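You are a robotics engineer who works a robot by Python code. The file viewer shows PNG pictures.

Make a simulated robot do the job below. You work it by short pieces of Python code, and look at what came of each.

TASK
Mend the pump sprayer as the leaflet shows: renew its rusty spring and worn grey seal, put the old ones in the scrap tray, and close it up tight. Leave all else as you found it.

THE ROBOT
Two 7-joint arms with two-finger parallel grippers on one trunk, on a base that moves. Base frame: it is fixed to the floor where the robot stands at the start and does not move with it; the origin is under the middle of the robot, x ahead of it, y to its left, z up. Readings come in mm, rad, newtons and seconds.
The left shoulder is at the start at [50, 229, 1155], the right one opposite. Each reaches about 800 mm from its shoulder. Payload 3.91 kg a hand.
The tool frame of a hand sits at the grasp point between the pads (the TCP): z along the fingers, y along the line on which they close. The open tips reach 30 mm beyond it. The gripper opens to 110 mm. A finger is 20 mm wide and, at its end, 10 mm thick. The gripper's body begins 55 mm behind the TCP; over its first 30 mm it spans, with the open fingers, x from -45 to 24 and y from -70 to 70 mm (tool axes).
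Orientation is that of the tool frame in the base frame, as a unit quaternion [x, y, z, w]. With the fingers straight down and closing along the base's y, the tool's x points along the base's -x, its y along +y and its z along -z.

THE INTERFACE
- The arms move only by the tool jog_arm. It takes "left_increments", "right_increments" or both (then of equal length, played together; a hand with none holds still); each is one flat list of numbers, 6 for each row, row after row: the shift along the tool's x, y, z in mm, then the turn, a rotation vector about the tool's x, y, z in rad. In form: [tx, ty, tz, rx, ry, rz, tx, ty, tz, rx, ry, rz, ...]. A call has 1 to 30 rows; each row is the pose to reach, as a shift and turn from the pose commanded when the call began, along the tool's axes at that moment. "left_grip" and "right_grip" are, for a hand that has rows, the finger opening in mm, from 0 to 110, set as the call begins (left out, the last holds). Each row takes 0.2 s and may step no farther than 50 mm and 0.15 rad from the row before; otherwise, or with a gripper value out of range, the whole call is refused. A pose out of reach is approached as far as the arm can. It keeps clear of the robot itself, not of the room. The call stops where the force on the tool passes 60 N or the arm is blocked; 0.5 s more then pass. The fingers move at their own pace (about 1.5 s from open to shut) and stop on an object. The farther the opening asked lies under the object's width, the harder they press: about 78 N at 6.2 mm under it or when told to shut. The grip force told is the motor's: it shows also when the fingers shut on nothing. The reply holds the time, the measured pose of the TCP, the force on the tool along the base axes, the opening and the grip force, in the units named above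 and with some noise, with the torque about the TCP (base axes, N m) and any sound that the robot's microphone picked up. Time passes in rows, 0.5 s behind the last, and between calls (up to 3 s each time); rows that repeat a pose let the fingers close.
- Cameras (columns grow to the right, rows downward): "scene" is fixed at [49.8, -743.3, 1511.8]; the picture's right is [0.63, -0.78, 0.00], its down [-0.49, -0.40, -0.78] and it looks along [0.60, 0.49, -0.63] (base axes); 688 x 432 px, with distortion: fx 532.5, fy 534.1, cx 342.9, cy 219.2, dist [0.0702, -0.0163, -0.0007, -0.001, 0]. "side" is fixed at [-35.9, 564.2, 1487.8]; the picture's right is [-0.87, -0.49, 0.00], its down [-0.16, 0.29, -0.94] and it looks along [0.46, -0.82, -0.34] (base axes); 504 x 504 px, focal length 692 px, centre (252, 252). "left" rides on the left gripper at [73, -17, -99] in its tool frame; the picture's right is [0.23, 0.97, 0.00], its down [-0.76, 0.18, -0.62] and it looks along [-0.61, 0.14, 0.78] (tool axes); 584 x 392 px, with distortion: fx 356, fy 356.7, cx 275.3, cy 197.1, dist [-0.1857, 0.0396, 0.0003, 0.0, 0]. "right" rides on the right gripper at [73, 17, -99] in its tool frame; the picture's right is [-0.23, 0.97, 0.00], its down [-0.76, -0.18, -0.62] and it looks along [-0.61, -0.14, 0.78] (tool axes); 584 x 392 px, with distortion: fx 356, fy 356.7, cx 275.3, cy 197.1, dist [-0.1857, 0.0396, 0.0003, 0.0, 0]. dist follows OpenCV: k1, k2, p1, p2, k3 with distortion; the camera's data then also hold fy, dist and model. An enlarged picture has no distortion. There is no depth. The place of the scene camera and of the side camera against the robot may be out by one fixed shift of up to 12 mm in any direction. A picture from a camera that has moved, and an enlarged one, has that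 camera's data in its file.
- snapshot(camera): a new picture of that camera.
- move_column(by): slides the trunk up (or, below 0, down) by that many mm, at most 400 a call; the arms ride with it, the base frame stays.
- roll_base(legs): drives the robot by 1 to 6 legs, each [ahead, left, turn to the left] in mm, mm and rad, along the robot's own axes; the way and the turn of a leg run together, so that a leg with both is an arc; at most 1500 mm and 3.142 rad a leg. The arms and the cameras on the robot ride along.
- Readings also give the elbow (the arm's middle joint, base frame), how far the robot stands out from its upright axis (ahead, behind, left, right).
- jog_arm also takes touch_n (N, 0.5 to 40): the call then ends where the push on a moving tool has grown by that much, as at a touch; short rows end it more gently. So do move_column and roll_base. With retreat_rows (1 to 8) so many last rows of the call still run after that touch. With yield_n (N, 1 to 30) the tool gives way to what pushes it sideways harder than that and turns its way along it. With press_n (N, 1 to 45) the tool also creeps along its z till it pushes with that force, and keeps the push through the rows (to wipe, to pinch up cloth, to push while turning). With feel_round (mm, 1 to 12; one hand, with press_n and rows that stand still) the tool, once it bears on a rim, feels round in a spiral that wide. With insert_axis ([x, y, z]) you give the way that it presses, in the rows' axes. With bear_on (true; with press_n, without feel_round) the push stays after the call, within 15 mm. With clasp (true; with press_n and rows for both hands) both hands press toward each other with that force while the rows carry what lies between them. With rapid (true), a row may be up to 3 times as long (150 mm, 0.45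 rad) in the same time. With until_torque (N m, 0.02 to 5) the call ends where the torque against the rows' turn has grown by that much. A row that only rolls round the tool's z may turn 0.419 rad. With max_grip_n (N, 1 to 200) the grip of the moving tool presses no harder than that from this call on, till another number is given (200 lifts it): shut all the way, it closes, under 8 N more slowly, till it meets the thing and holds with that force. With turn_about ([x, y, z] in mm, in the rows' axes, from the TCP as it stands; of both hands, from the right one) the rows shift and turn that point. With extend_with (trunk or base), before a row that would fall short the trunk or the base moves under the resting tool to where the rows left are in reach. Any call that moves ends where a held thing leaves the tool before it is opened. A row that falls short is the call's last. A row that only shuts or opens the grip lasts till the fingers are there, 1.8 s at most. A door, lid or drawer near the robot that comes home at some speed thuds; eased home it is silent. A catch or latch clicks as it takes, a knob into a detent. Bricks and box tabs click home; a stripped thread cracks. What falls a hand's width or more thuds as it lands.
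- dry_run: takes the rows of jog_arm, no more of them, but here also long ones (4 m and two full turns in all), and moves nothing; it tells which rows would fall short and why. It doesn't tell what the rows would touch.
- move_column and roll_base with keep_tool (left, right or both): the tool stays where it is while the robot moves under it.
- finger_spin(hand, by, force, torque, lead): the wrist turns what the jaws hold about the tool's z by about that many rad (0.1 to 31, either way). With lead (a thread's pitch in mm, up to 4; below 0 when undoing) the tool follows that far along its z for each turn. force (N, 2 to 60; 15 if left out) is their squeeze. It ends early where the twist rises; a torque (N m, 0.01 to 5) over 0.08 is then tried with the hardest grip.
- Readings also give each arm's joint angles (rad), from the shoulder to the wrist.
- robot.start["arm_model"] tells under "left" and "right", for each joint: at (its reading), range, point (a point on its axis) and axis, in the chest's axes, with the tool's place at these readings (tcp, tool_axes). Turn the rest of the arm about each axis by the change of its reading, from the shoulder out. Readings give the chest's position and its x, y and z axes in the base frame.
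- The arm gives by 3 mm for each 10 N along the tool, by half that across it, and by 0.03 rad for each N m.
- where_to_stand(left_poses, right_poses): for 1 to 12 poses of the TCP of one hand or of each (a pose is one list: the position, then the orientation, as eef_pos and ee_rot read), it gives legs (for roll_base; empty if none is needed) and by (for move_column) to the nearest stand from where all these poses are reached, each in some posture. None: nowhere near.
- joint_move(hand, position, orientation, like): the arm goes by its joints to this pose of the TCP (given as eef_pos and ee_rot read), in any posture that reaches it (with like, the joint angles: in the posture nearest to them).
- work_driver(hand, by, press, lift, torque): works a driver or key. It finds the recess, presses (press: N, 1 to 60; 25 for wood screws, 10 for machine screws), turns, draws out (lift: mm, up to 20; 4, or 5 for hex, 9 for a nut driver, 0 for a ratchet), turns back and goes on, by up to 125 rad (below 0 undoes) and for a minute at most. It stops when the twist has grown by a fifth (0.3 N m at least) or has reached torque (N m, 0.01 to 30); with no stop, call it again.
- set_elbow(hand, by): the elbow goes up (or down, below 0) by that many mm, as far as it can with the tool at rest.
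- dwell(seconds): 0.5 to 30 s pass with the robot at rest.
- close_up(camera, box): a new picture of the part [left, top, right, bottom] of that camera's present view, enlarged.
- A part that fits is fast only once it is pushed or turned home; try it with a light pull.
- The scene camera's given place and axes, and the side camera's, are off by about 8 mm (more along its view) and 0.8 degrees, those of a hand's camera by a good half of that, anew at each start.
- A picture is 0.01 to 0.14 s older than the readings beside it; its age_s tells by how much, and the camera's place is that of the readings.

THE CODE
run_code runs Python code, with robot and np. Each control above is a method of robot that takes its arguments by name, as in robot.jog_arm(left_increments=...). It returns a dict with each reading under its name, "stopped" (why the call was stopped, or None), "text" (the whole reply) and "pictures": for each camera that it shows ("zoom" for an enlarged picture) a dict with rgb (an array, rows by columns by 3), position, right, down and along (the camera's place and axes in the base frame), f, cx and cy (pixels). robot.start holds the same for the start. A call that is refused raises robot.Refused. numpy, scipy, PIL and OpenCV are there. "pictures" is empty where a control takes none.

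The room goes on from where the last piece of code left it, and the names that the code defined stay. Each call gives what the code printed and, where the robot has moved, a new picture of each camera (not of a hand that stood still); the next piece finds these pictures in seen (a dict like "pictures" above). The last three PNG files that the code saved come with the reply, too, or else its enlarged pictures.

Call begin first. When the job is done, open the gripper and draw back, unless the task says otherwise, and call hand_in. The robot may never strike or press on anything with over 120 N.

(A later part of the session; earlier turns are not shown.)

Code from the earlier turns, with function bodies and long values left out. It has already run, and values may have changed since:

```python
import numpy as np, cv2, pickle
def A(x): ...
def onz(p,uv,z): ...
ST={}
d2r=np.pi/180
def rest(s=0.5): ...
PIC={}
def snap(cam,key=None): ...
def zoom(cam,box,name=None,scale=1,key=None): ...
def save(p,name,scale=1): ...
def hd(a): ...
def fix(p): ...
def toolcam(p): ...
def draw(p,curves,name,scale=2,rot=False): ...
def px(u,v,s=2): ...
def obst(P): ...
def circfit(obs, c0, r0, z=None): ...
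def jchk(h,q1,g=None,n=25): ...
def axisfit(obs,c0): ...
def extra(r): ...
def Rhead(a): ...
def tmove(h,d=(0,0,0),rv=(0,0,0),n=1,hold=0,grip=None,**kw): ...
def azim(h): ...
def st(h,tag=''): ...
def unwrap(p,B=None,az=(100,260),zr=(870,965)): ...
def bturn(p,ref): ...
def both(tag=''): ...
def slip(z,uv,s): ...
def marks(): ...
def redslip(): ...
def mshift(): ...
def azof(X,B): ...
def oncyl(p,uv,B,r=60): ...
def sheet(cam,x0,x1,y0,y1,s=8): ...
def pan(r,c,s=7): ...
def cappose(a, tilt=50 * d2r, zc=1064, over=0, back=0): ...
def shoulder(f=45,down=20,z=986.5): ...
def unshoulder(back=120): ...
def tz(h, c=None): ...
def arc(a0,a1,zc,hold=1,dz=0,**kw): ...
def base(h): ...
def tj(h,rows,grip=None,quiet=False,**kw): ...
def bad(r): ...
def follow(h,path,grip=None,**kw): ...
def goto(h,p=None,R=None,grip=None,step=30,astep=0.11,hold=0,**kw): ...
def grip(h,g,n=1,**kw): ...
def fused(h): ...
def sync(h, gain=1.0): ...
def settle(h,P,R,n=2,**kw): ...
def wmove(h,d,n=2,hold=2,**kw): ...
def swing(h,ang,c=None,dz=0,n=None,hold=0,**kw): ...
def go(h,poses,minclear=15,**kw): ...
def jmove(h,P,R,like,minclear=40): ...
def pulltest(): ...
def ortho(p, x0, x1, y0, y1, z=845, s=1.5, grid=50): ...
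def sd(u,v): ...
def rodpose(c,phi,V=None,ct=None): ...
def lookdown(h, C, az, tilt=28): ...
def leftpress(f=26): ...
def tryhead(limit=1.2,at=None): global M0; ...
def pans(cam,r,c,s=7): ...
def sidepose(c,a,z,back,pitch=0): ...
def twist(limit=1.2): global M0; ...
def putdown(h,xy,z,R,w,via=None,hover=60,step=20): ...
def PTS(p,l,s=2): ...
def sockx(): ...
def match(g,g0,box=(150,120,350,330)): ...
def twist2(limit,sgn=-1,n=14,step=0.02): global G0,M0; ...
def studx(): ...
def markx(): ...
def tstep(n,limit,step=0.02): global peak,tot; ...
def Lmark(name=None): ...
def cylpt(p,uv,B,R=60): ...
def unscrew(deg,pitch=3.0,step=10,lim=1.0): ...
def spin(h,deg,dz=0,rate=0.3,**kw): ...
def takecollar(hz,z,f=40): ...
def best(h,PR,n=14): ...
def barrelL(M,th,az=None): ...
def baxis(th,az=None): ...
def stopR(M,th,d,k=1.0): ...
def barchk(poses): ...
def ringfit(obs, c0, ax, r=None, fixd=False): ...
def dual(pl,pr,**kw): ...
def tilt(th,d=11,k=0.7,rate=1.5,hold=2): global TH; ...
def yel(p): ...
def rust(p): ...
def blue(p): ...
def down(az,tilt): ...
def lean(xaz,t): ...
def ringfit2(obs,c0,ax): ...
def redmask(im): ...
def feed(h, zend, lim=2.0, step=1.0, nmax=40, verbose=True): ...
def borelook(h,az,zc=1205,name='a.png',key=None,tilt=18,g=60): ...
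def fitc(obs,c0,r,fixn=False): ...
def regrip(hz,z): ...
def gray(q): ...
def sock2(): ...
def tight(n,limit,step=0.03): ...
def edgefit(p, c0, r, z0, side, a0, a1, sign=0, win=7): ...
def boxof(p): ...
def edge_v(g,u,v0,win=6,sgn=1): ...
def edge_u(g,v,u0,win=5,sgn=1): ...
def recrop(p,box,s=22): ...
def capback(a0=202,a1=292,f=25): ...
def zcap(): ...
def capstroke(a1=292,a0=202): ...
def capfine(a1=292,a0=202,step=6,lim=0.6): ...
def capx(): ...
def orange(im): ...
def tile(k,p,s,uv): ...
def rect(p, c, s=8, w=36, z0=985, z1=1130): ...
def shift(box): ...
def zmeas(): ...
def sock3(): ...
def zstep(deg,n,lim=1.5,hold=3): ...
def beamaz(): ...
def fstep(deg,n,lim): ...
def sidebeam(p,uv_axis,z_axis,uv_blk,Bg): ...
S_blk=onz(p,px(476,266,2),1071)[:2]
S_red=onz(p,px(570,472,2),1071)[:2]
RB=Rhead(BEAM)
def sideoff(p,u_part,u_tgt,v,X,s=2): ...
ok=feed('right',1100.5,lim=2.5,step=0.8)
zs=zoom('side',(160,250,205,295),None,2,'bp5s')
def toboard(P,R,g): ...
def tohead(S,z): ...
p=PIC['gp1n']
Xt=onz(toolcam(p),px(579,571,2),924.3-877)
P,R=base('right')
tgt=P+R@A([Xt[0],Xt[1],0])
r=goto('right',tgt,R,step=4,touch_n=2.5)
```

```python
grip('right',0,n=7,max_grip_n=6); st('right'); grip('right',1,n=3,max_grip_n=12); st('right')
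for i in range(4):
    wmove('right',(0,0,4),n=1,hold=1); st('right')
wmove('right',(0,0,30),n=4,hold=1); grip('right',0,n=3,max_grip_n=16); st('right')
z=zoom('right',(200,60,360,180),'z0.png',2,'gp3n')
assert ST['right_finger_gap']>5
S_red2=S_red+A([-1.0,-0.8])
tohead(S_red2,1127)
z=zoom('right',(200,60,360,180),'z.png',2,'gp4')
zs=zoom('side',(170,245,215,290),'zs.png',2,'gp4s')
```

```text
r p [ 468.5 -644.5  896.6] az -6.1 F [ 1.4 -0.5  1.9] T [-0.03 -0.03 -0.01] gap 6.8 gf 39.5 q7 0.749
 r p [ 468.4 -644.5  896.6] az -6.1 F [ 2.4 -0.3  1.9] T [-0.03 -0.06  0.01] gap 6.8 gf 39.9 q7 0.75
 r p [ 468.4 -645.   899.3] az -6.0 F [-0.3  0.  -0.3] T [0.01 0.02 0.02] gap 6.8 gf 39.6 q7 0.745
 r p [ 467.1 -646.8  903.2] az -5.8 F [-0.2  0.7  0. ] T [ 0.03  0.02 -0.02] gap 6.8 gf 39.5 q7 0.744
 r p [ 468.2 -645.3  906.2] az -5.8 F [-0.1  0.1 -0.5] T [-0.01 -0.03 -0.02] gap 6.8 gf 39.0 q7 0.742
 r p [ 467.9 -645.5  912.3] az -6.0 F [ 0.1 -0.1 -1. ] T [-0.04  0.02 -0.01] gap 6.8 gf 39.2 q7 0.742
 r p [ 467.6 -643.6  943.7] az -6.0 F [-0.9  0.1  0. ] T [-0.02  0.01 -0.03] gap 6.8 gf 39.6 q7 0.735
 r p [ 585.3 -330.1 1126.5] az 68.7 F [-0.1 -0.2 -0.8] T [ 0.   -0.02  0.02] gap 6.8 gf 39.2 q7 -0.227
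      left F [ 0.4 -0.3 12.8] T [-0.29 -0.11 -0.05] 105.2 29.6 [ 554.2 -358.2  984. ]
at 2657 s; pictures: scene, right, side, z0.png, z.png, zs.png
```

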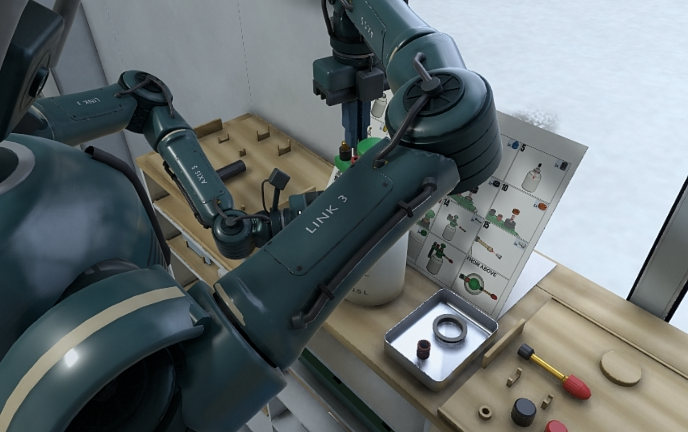

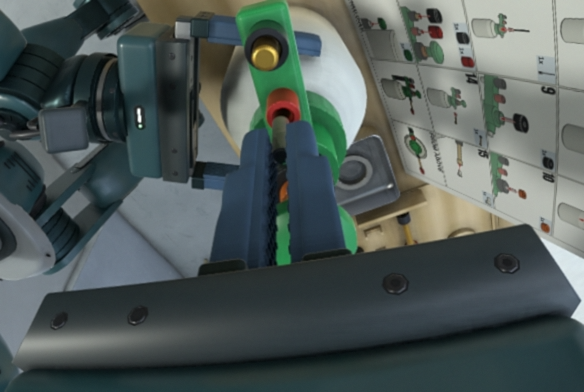

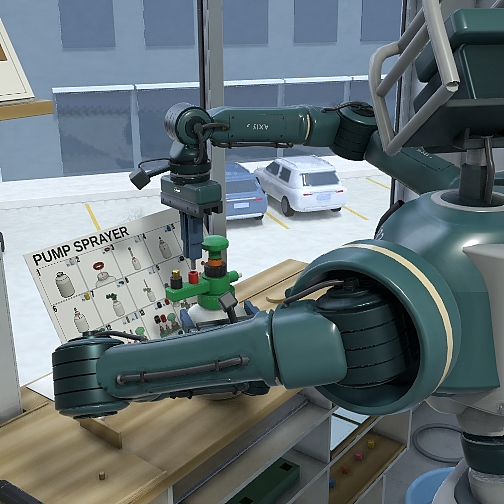

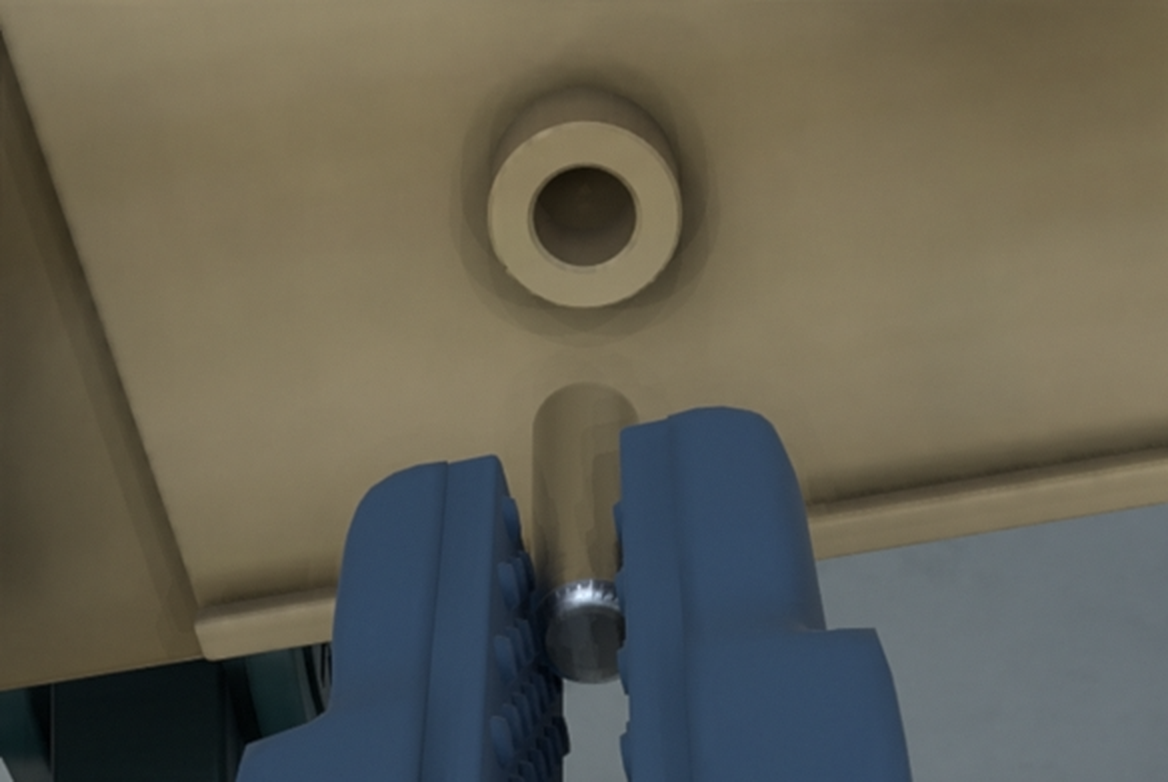

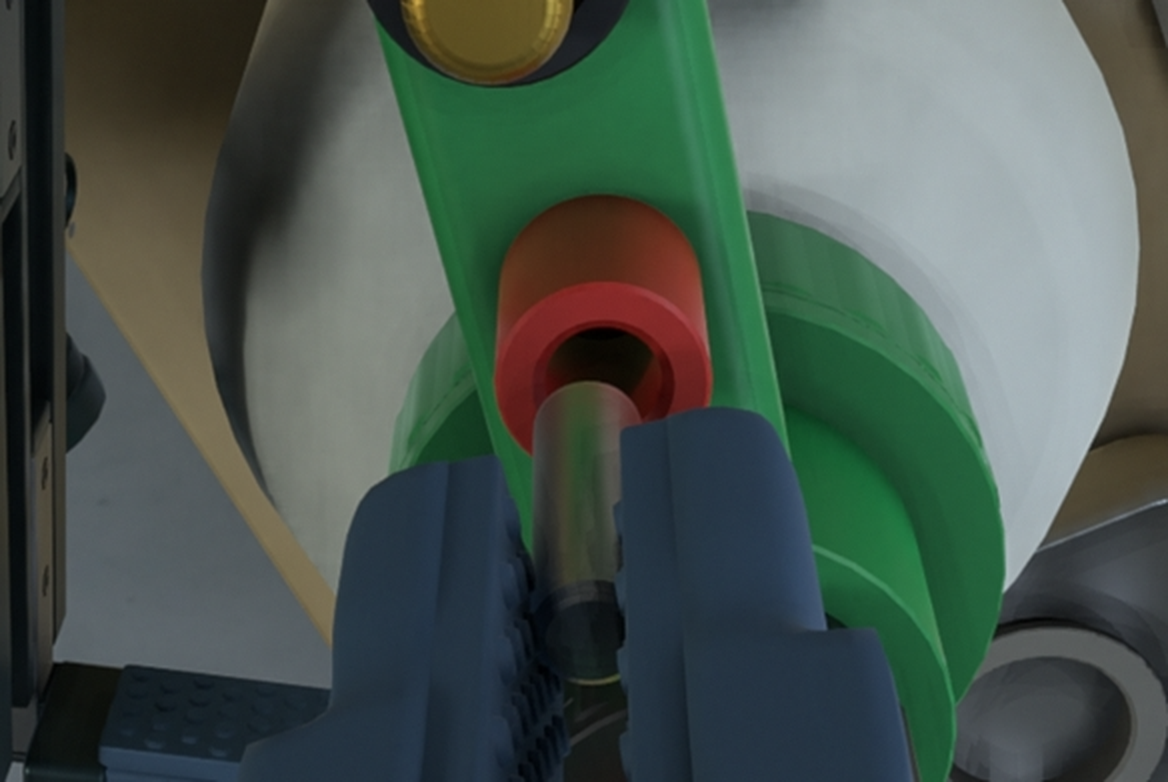

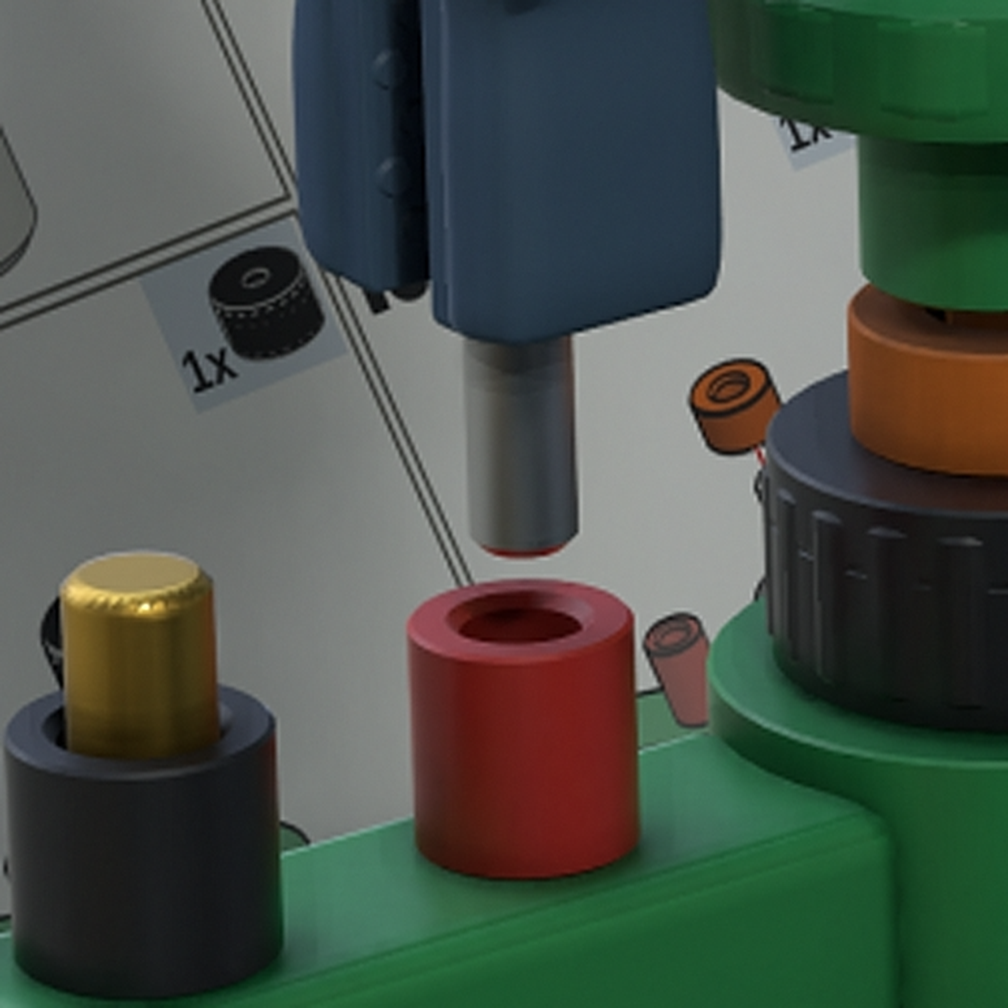

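```python
p=toolcam(PIC['gp4'])
xs,e=circfit([(p,px(u,v,2)) for u,v in[(496,385),(510,335),(550,295),(604,282),(660,296),(698,335),(712,383),(512,432)]],A([0,0,55.5]),8,55.5); print(xs,e)
xp,e=circfit([(p,px(u,v,2)) for u,v in[(533,430),(541,404),(562,387),(586,382),(610,387),(630,403),(639,424)]],A([0,0,47.5]),4,47.5); print(xp,e)
def corr(dt_y,n,off,dt=None):
    R=base('right')[1]; sol=np.linalg.solve(A([R[:2,1],n]),[dt_y,off]); print('sol',sol,'tool',R[:2,:2].T@sol, 'cam only',dt); return sol
n,off=sideoff(PIC['gp4s'],526,521,600,A([*S_red,1071])); print(off)
d=corr(xs[1]-xp[1],n,off,xs[:2]-xp[:2])
wmove('right',(d[0],d[1],-5),n=2,hold=4); st('right')
z=zoom('right',(200,60,360,180),'z.png',2,'gp4')
zs=zoom('side',(170,245,215,290),'zs.png',2,'gp4s')
```

```text
[-0.15  1.4   8.34] [ 0.04 -0.05  0.06  0.    0.   -0.1   0.08 -0.03]
[0.27 0.03 3.99] [-0.02  0.02  0.01 -0.01 -0.01 -0.01  0.02]
0.37217961874760097
sol [ 1.1  -0.93] tool [-0.46  1.36] cam only [-0.42  1.36]
 r p [ 588.  -330.9 1121.5] az 68.7 F [-0.1 -1.   0.4] T [-0.01  0.02  0.02] gap 6.8 gf 39.3 q7 -0.232
at 2659 s; pictures: scene, right, side, z.png, zs.png
```

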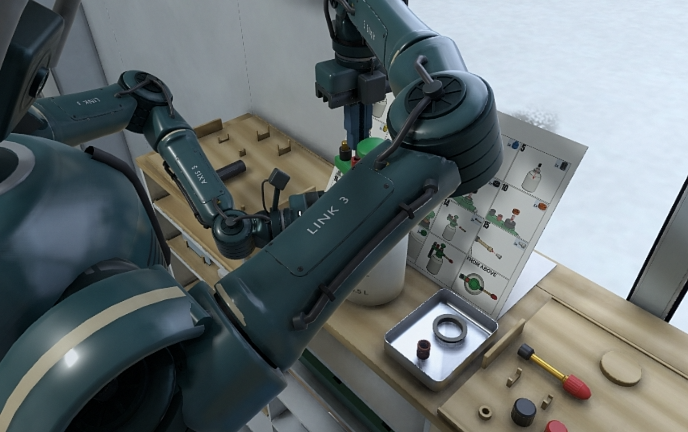

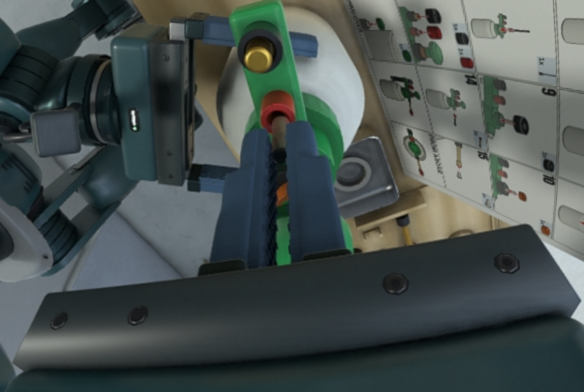

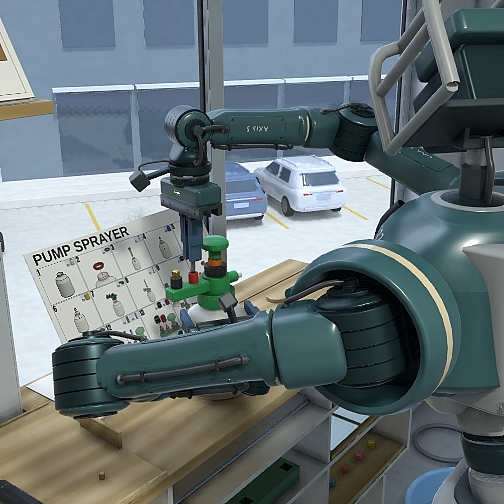

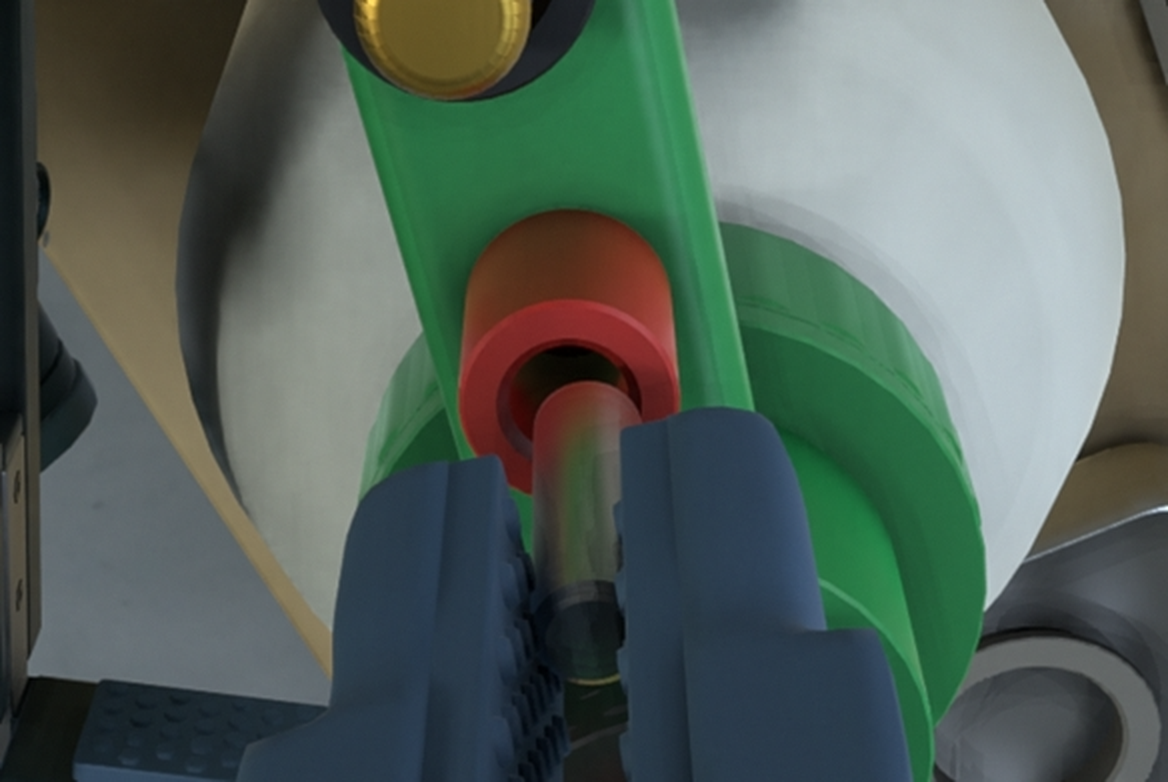

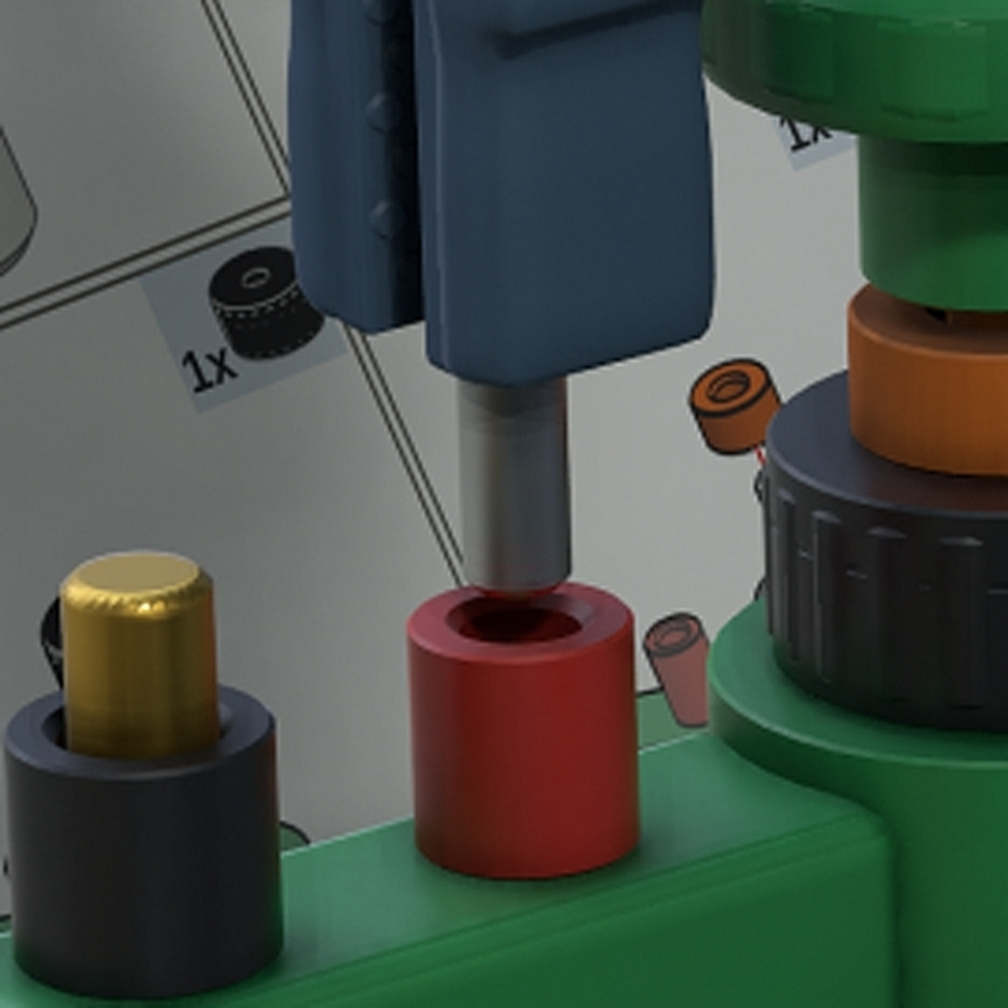

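```python
tmove('right',(0.3,-0.8,0),n=1,hold=2)
ok=feed('right',1101.0,lim=2.5,step=1.5); print(ok); both()
zs=zoom('side',(170,245,215,290),'zs.png',2,'gp4s')
```

```text
[ 588.6 -331.3 1120.4] [-0.1  1.   0.2] [0.02, 0.04, -0.01]
   [ 588.5 -330.5 1119.7] [ 0.2 -1.5 -0.8] [-0.03, -0.02, -0.01]
   [ 588.3 -331.  1118.1] [-0.7  0.8  1. ] [0.04, 0.02, 0.0]
   [ 587.8 -331.  1115.2] [0.5 1.6 0.5] [0.06, 0.01, 0.01]
   [ 587.7 -331.1 1115. ] [0.5 1.6 0.7] [0.07, -0.03, 0.01]
   [ 588.3 -330.7 1113.2] [-0.3  2.4  1.2] [0.15, 0.03, 0.04]
   [ 587.6 -331.2 1112.2] [0.2 2.6 0.5] [0.11, -0.03, -0.01]
   [ 588.2 -329.8 1109.5] [-0.6  2.7  0.9] [0.12, 0.09, 0.02]
   [ 588.5 -331.9 1107.7] [0.  3.2 1.6] [0.08, 0.05, 0.02]
   [ 588.1 -330.6 1106. ] [-0.8  1.6 -0.1] [0.03, 0.02, 0.01]
   [ 587.8 -330.6 1105.6] [0.5 0.1 0. ] [0.01, -0.01, 0.01]
   [ 588.1 -330.9 1103.1] [-0.5  0.5  0.6] [0.01, -0.01, -0.02]
   [ 587.  -332.  1102.9] [ 0.1  2.3 -0.1] [0.11, 0.01, 0.02]
   [ 587.5 -330.3 1101.4] [0.7 1.7 3. ] [0.02, 0.0, -0.01]
   bears [1.3 1.7 3.6]
False
 r p [ 587.5 -330.3 1101.4] az 68.7 F [1.3 1.7 3.6] T [ 0.07 -0.02 -0.04] gap 6.8 gf 39.5 q7 -0.215
      left F [ 0.8  0.5 12.7] T [-0.24 -0.14 -0.04] 105.2 29.4 [ 555.6 -358.4  984.7]
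at 2670 s; pictures: scene, right, side, zs.png
```

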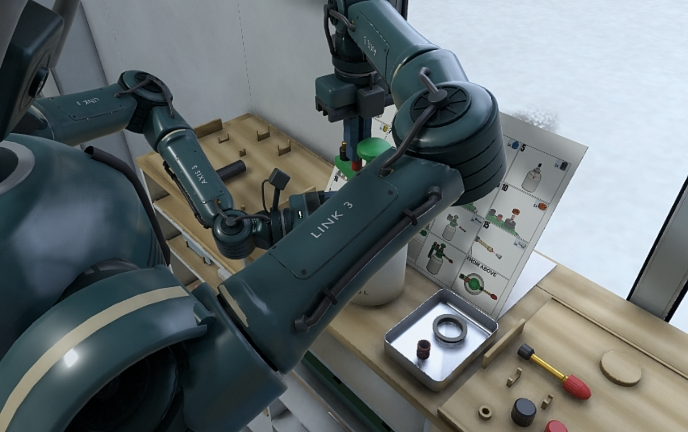

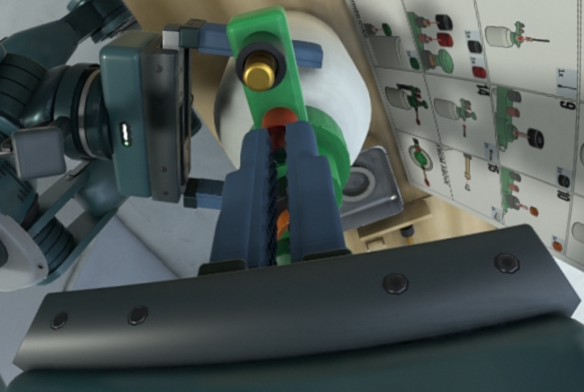

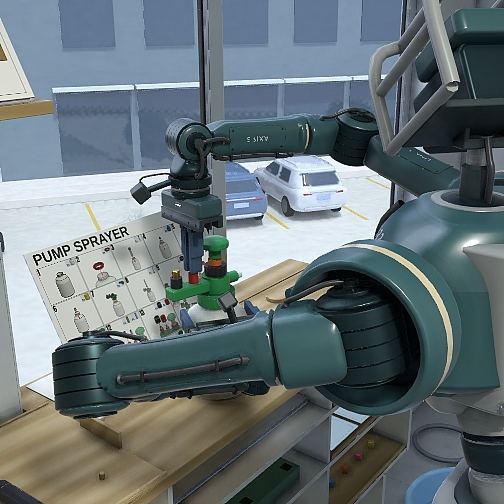

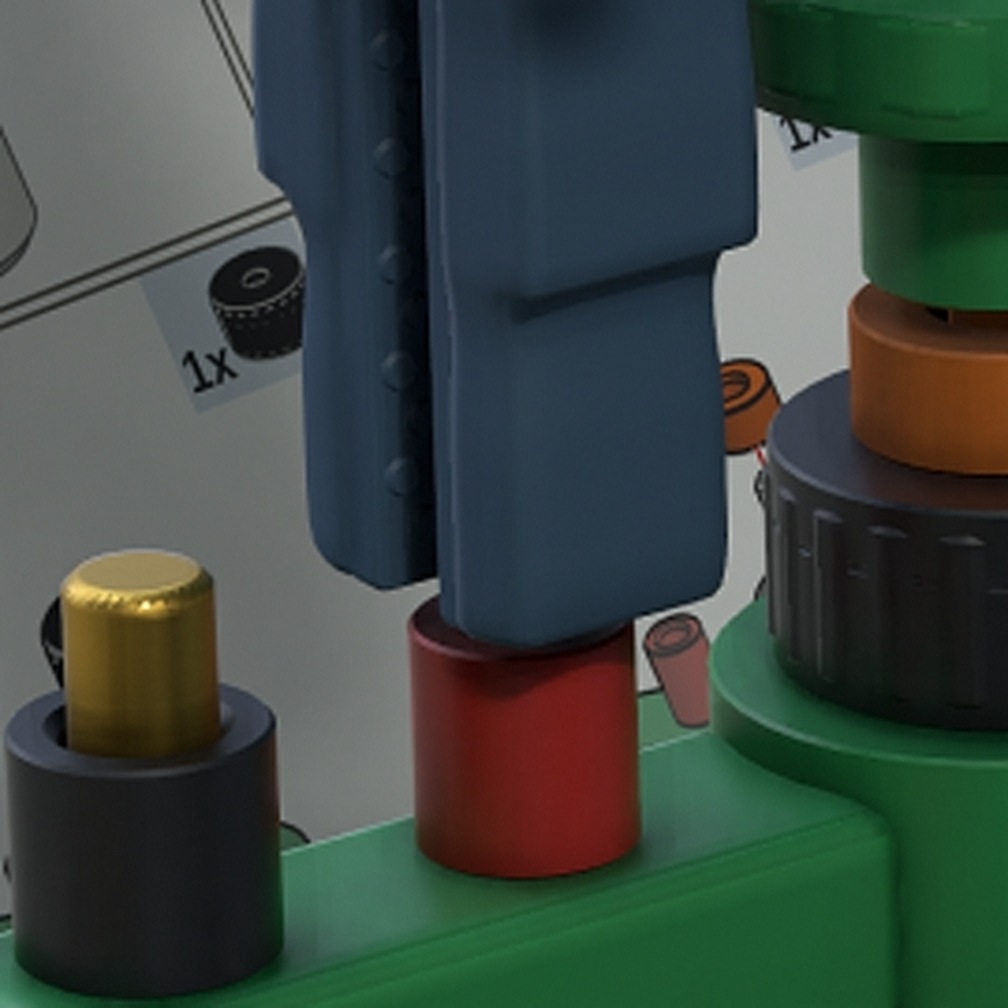

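```python
r=grip('right',13,n=5,max_grip_n=6); print(extra(r)); grip('right',18,n=2)
wmove('right',(0,0,26),n=4,hold=1); st('right')
zs=zoom('side',(160,250,205,295),None,2,'gp5s')
save(np.hstack([zs['rgb'],PIC['pins']['rgb']]),'zs.png',1.5)
# leaflet steps 12-18 again
zl=zoom('left',(0,50,230,200),'zl.png',2)
```

```text
[]
 r p [ 588.3 -331.5 1125.4] az 68.8 F [-0.4 -0.2  0.3] T [ 0.02 -0.01  0.01] gap 17.7 gf 0.0 q7 -0.23
at 2673 s; pictures: scene, right, side, zs.png, zl.png
```

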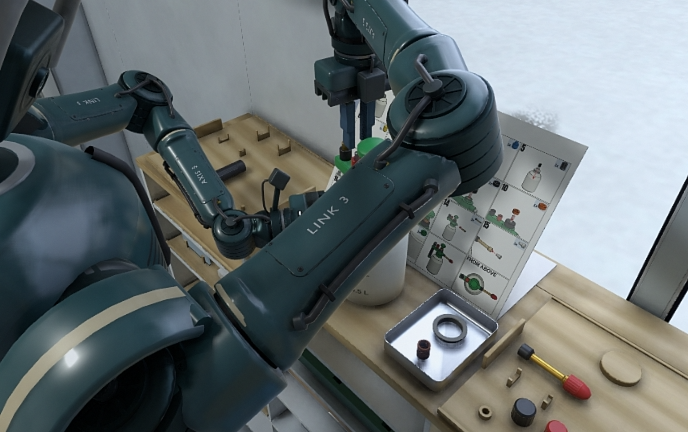

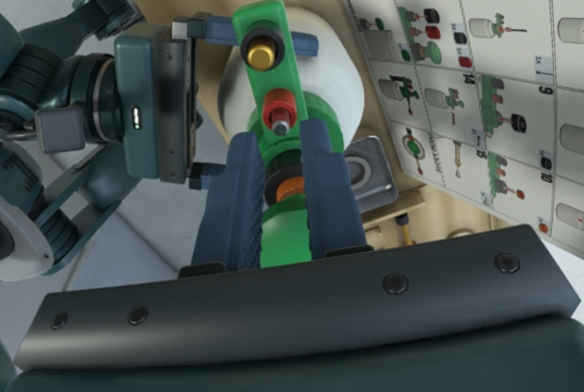

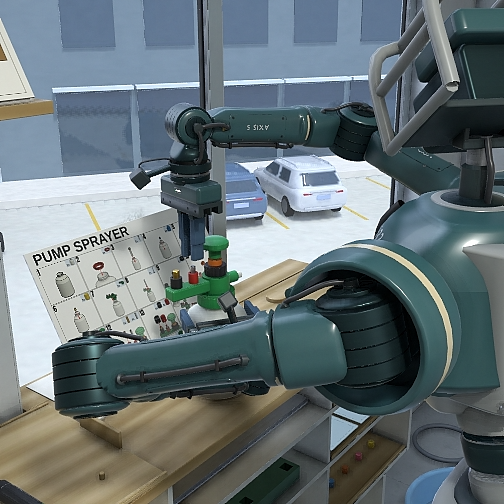

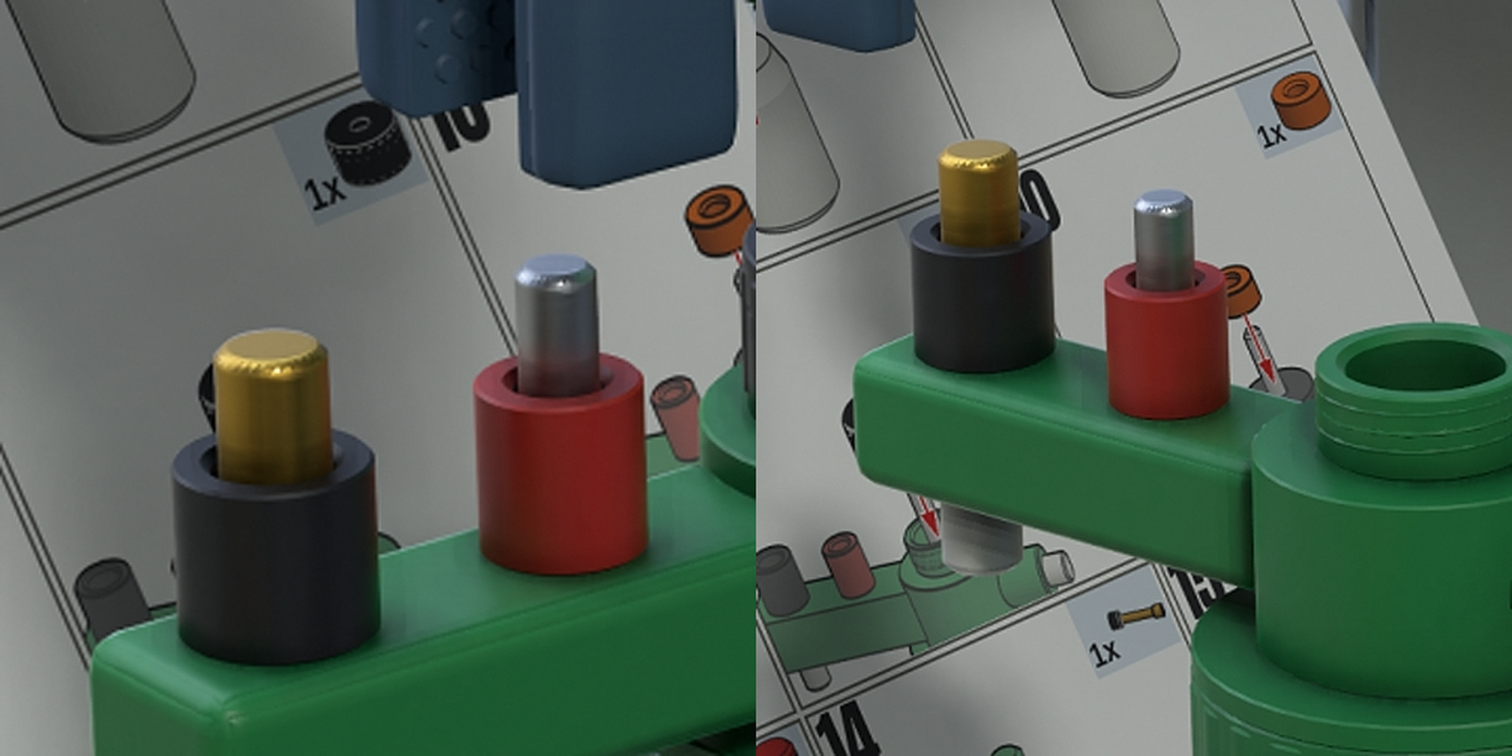

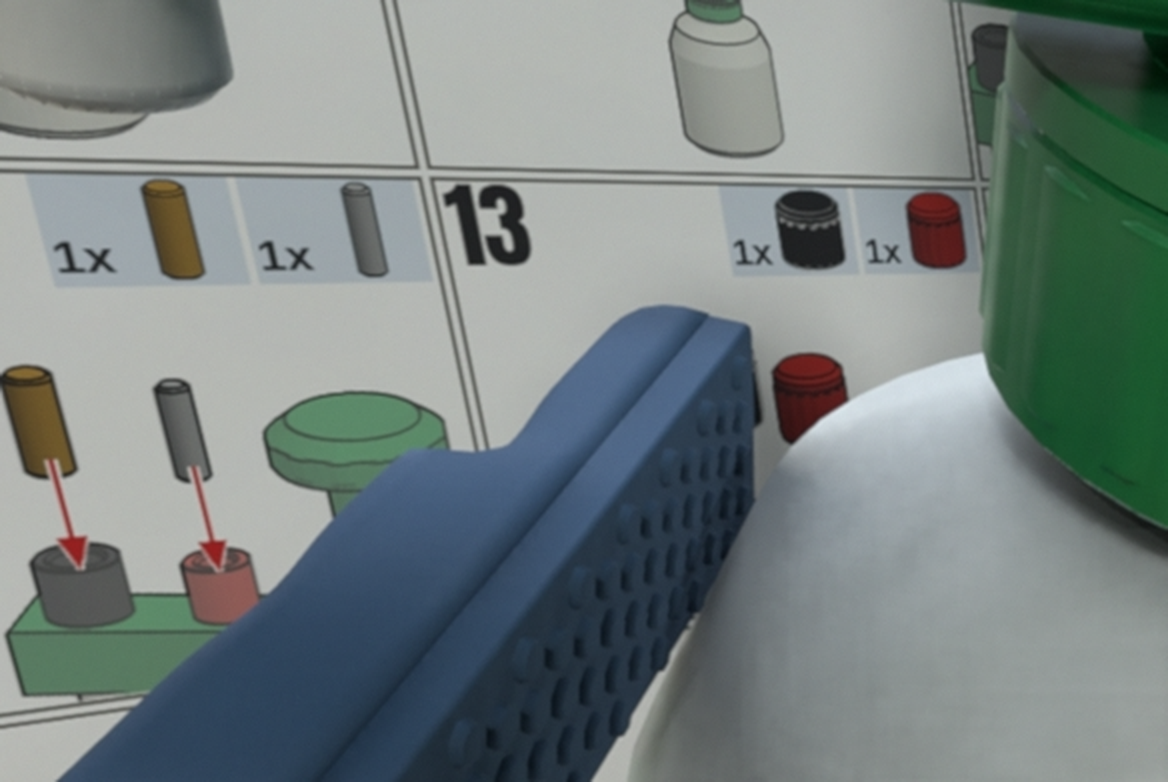

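```python
toboard([494.1,-688.8,925],Rhead(60*d2r),40); both()
p=snap('right','bc1'); 
R=Rhead(60*d2r); P=A([494.1,-688.8,879])
cur=[]
for s in(-1,1): cur.append(A([P+R@A([x,s*y,30]) for x,y in[(-10,20),(10,20),(10,30),(-10,30),(-10,20)]]))
draw(fix(p),cur,'d.png',2)
z=zoom('right',(180,20,380,154),'z.png',2,'bc1z')
```

```text
r p [ 494.2 -688.9  924.7] az 60.0 F [-0.6 -0.1 -0.3] T [ 0.   -0.02  0.  ] gap 39.9 gf 0.1 q7 -0.583
      left F [-0.1  0.1 12.6] T [-0.24 -0.11 -0.01] 105.2 29.7 [ 555.6 -358.3  984.8]
at 2684 s; pictures: scene, right, side, d.png, z.png
```

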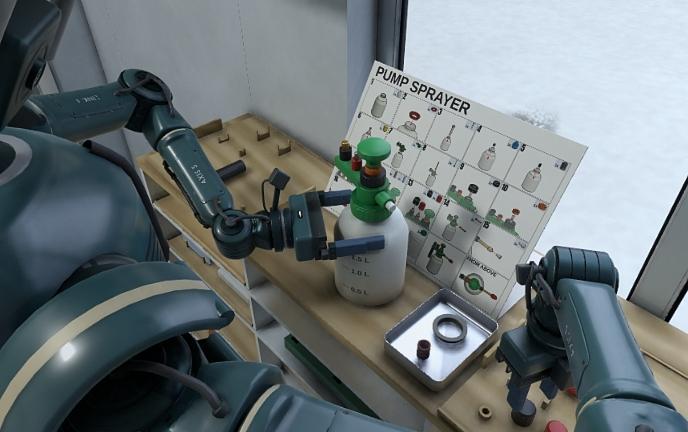

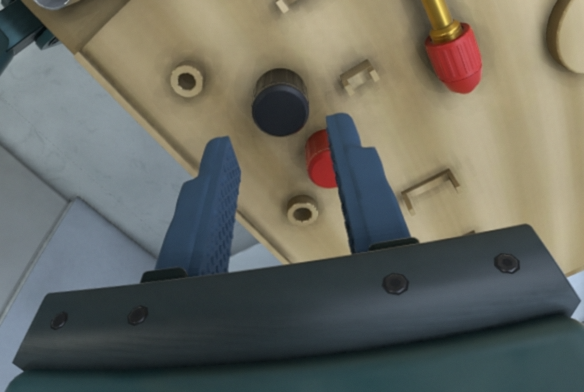

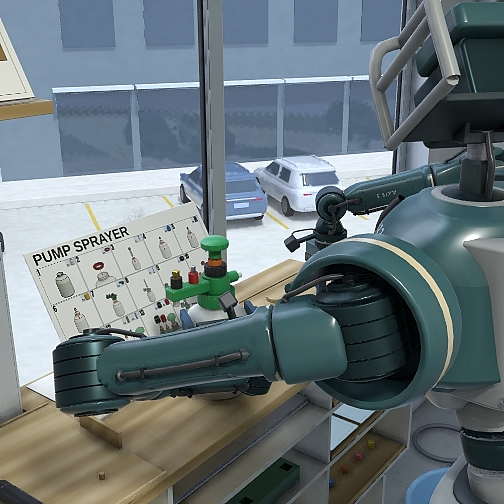

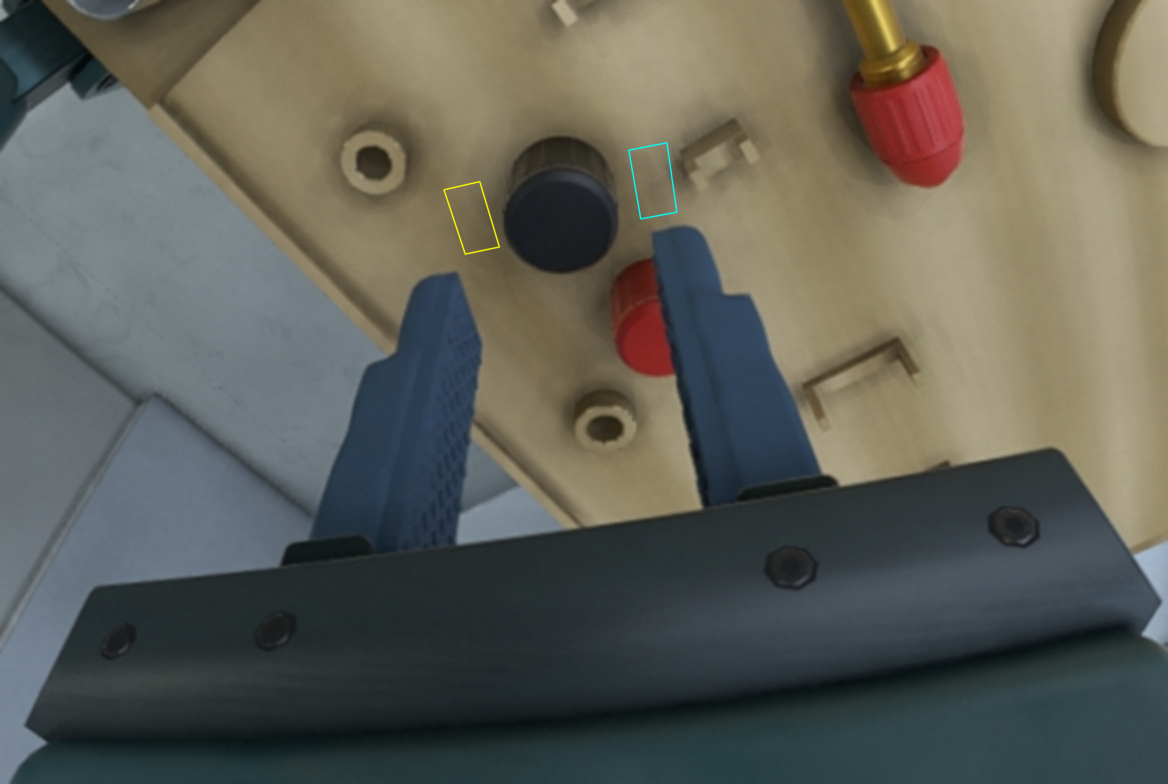

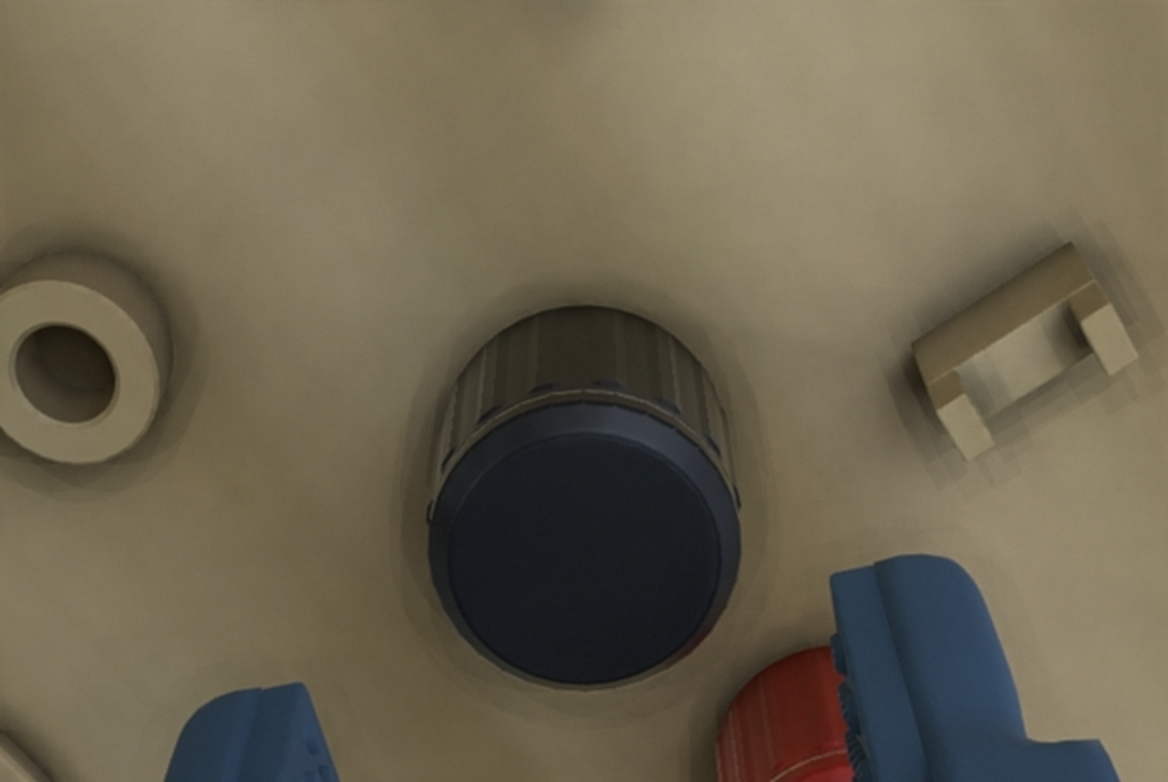

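```python
p=PIC['bc1z']; Xt=onz(toolcam(p),px(585,559,2),924.8-871.5); print(Xt,onz(fix(p),px(585,559,2),871.5))
P,R=base('right'); tgt=P+R@A([Xt[0],Xt[1],0]); tgt[2]=880.5
goto('right',tgt+A([0,0,27]),R,grip=35,hold=3)
r=goto('right',tgt,R,step=4,touch_n=2.5); rest(); st('right')
z=zoom('right',(180,70,380,204),'z.png',2,'bc2z')
```

```text
[ 3.14  0.74 53.3 ] [ 496.12 -686.45  871.5 ]
 r p [ 495.4 -685.2  879.9] az 60.0 F [-0.4 -0.6 -0.1] T [ 0.01 -0.03 -0.01] gap 35.8 gf 0.1 q7 -0.571
at 2687 s; pictures: scene, right, side, z.png
```

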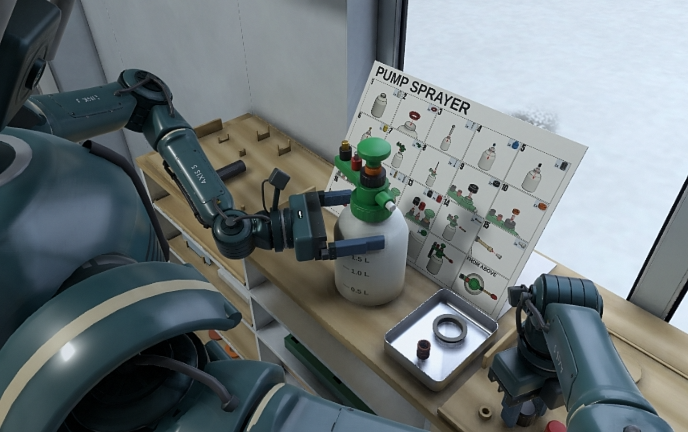

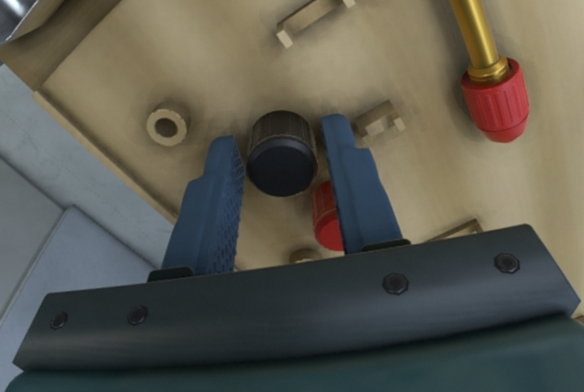

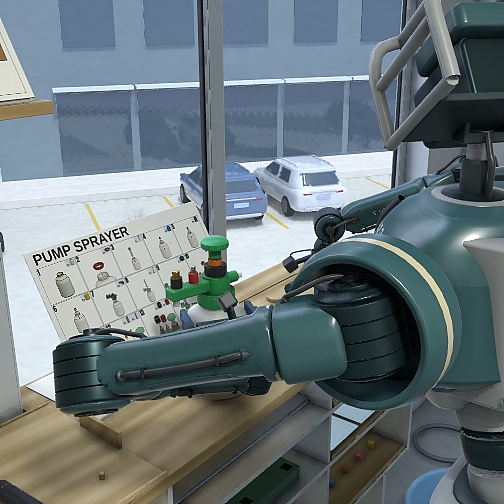

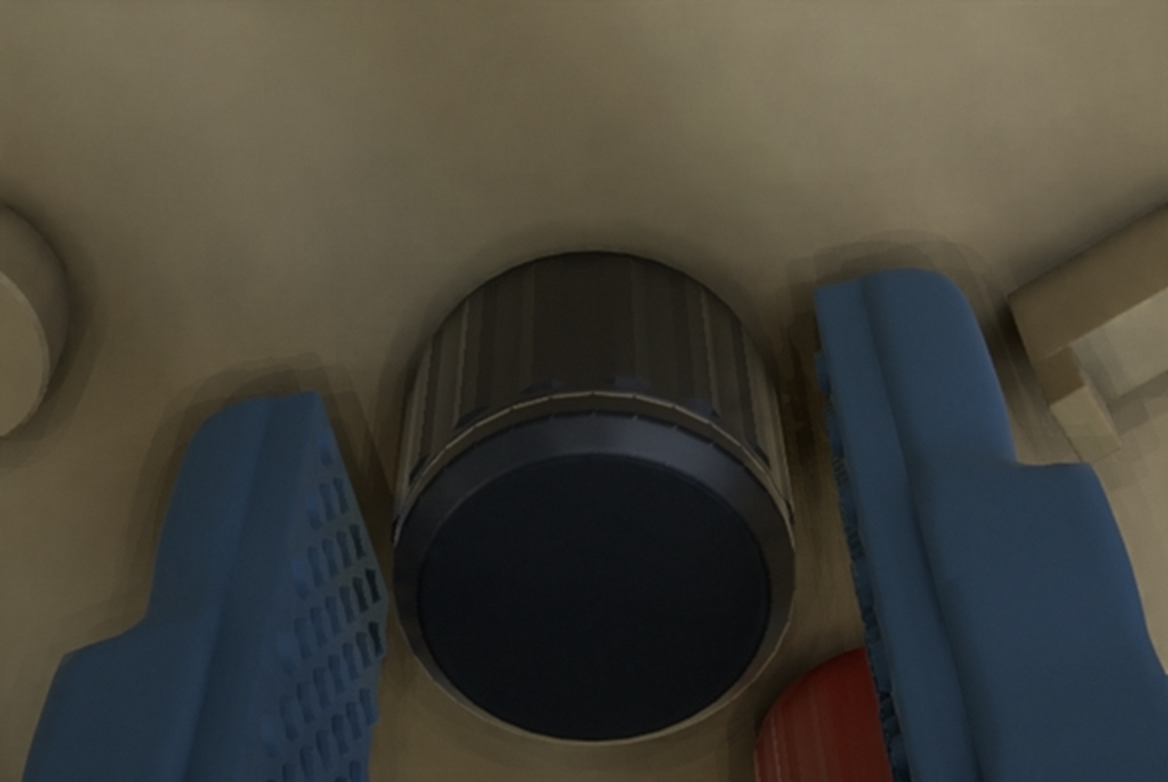

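```python
p=toolcam(PIC['bc2z']); print(onz(p,px(596,600,2),8.6))
print(circfit([(p,px(u,v,2)) for u,v in[(403,405),(440,327),(510,270),(593,251),(675,270),(743,325),(782,405)]],A([0,0,35]),14,35))
grip('right',20,n=7,max_grip_n=6); st('right'); grip('right',15,n=3,max_grip_n=25); st('right')
wmove('right',(0,0,6),n=2,hold=1); st('right')
wmove('right',(0,0,40),n=4,hold=1); st('right')
z=zoom('right',(180,70,380,204),'z0.png',2,'bc3z')
assert ST['right_finger_gap']>24
def tohead(S,z):
    R0=base('right')[1]
    back=[(A([*base('right')[0][:2],990]),R0),(A([500,-660,1080]),R0),(A([540,-480,1200]),Rhead(40*d2r)),(A([590,-340,1200]),Rhead(60*d2r)),(A([*S,1190]),RB),(A([*S,z+8]),RB)]
    go('right',back,minclear=6); settle('right',A([*S,z]),RB); both()
tohead(S_blk+A([-1.3,-0.8]),1126)
z=zoom('right',(180,40,380,174),'z.png',2,'bc4')
zs=zoom('side',(155,248,200,293),'zs.png',2,'bc4s')
```

```text
[0.09 0.51 8.6 ]
(array([-1.86, -0.  , 14.91]), array([ 0.08, -0.24,  0.06,  0.23,  0.01, -0.29,  0.15]))
 r p [ 495.6 -685.3  880.1] az 60.0 F [0.2 0.1 2.4] T [-0.03  0.02 -0.01] gap 27.6 gf 8.9 q7 -0.567
 r p [ 495.6 -685.8  880.1] az 60.0 F [0.8 0.9 1.6] T [ 0.02  0.06 -0.02] gap 27.1 gf 20.4 q7 -0.569
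 r p [ 494.4 -684.6  885.4] az 60.0 F [-0.8  0.3  0.4] T [ 0.02  0.01 -0.01] gap 27.1 gf 20.8 q7 -0.565
 r p [ 495.3 -684.3  925.9] az 60.0 F [ 0.9 -0.6 -1.3] T [ 0.04 -0.02  0.01] gap 27.1 gf 20.2 q7 -0.567
 r p [ 599.3 -298.6 1126. ] az 68.2 F [ 1.  -0.8  0.5] T [ 0.02  0.02 -0.01] gap 27.1 gf 20.4 q7 -0.244
      left F [-0.3  0.  12.7] T [-0.25 -0.16  0.05] 105.2 28.8 [ 555.6 -358.3  984.8]
at 2703 s; pictures: scene, right, side, z0.png, z.png, zs.png
```

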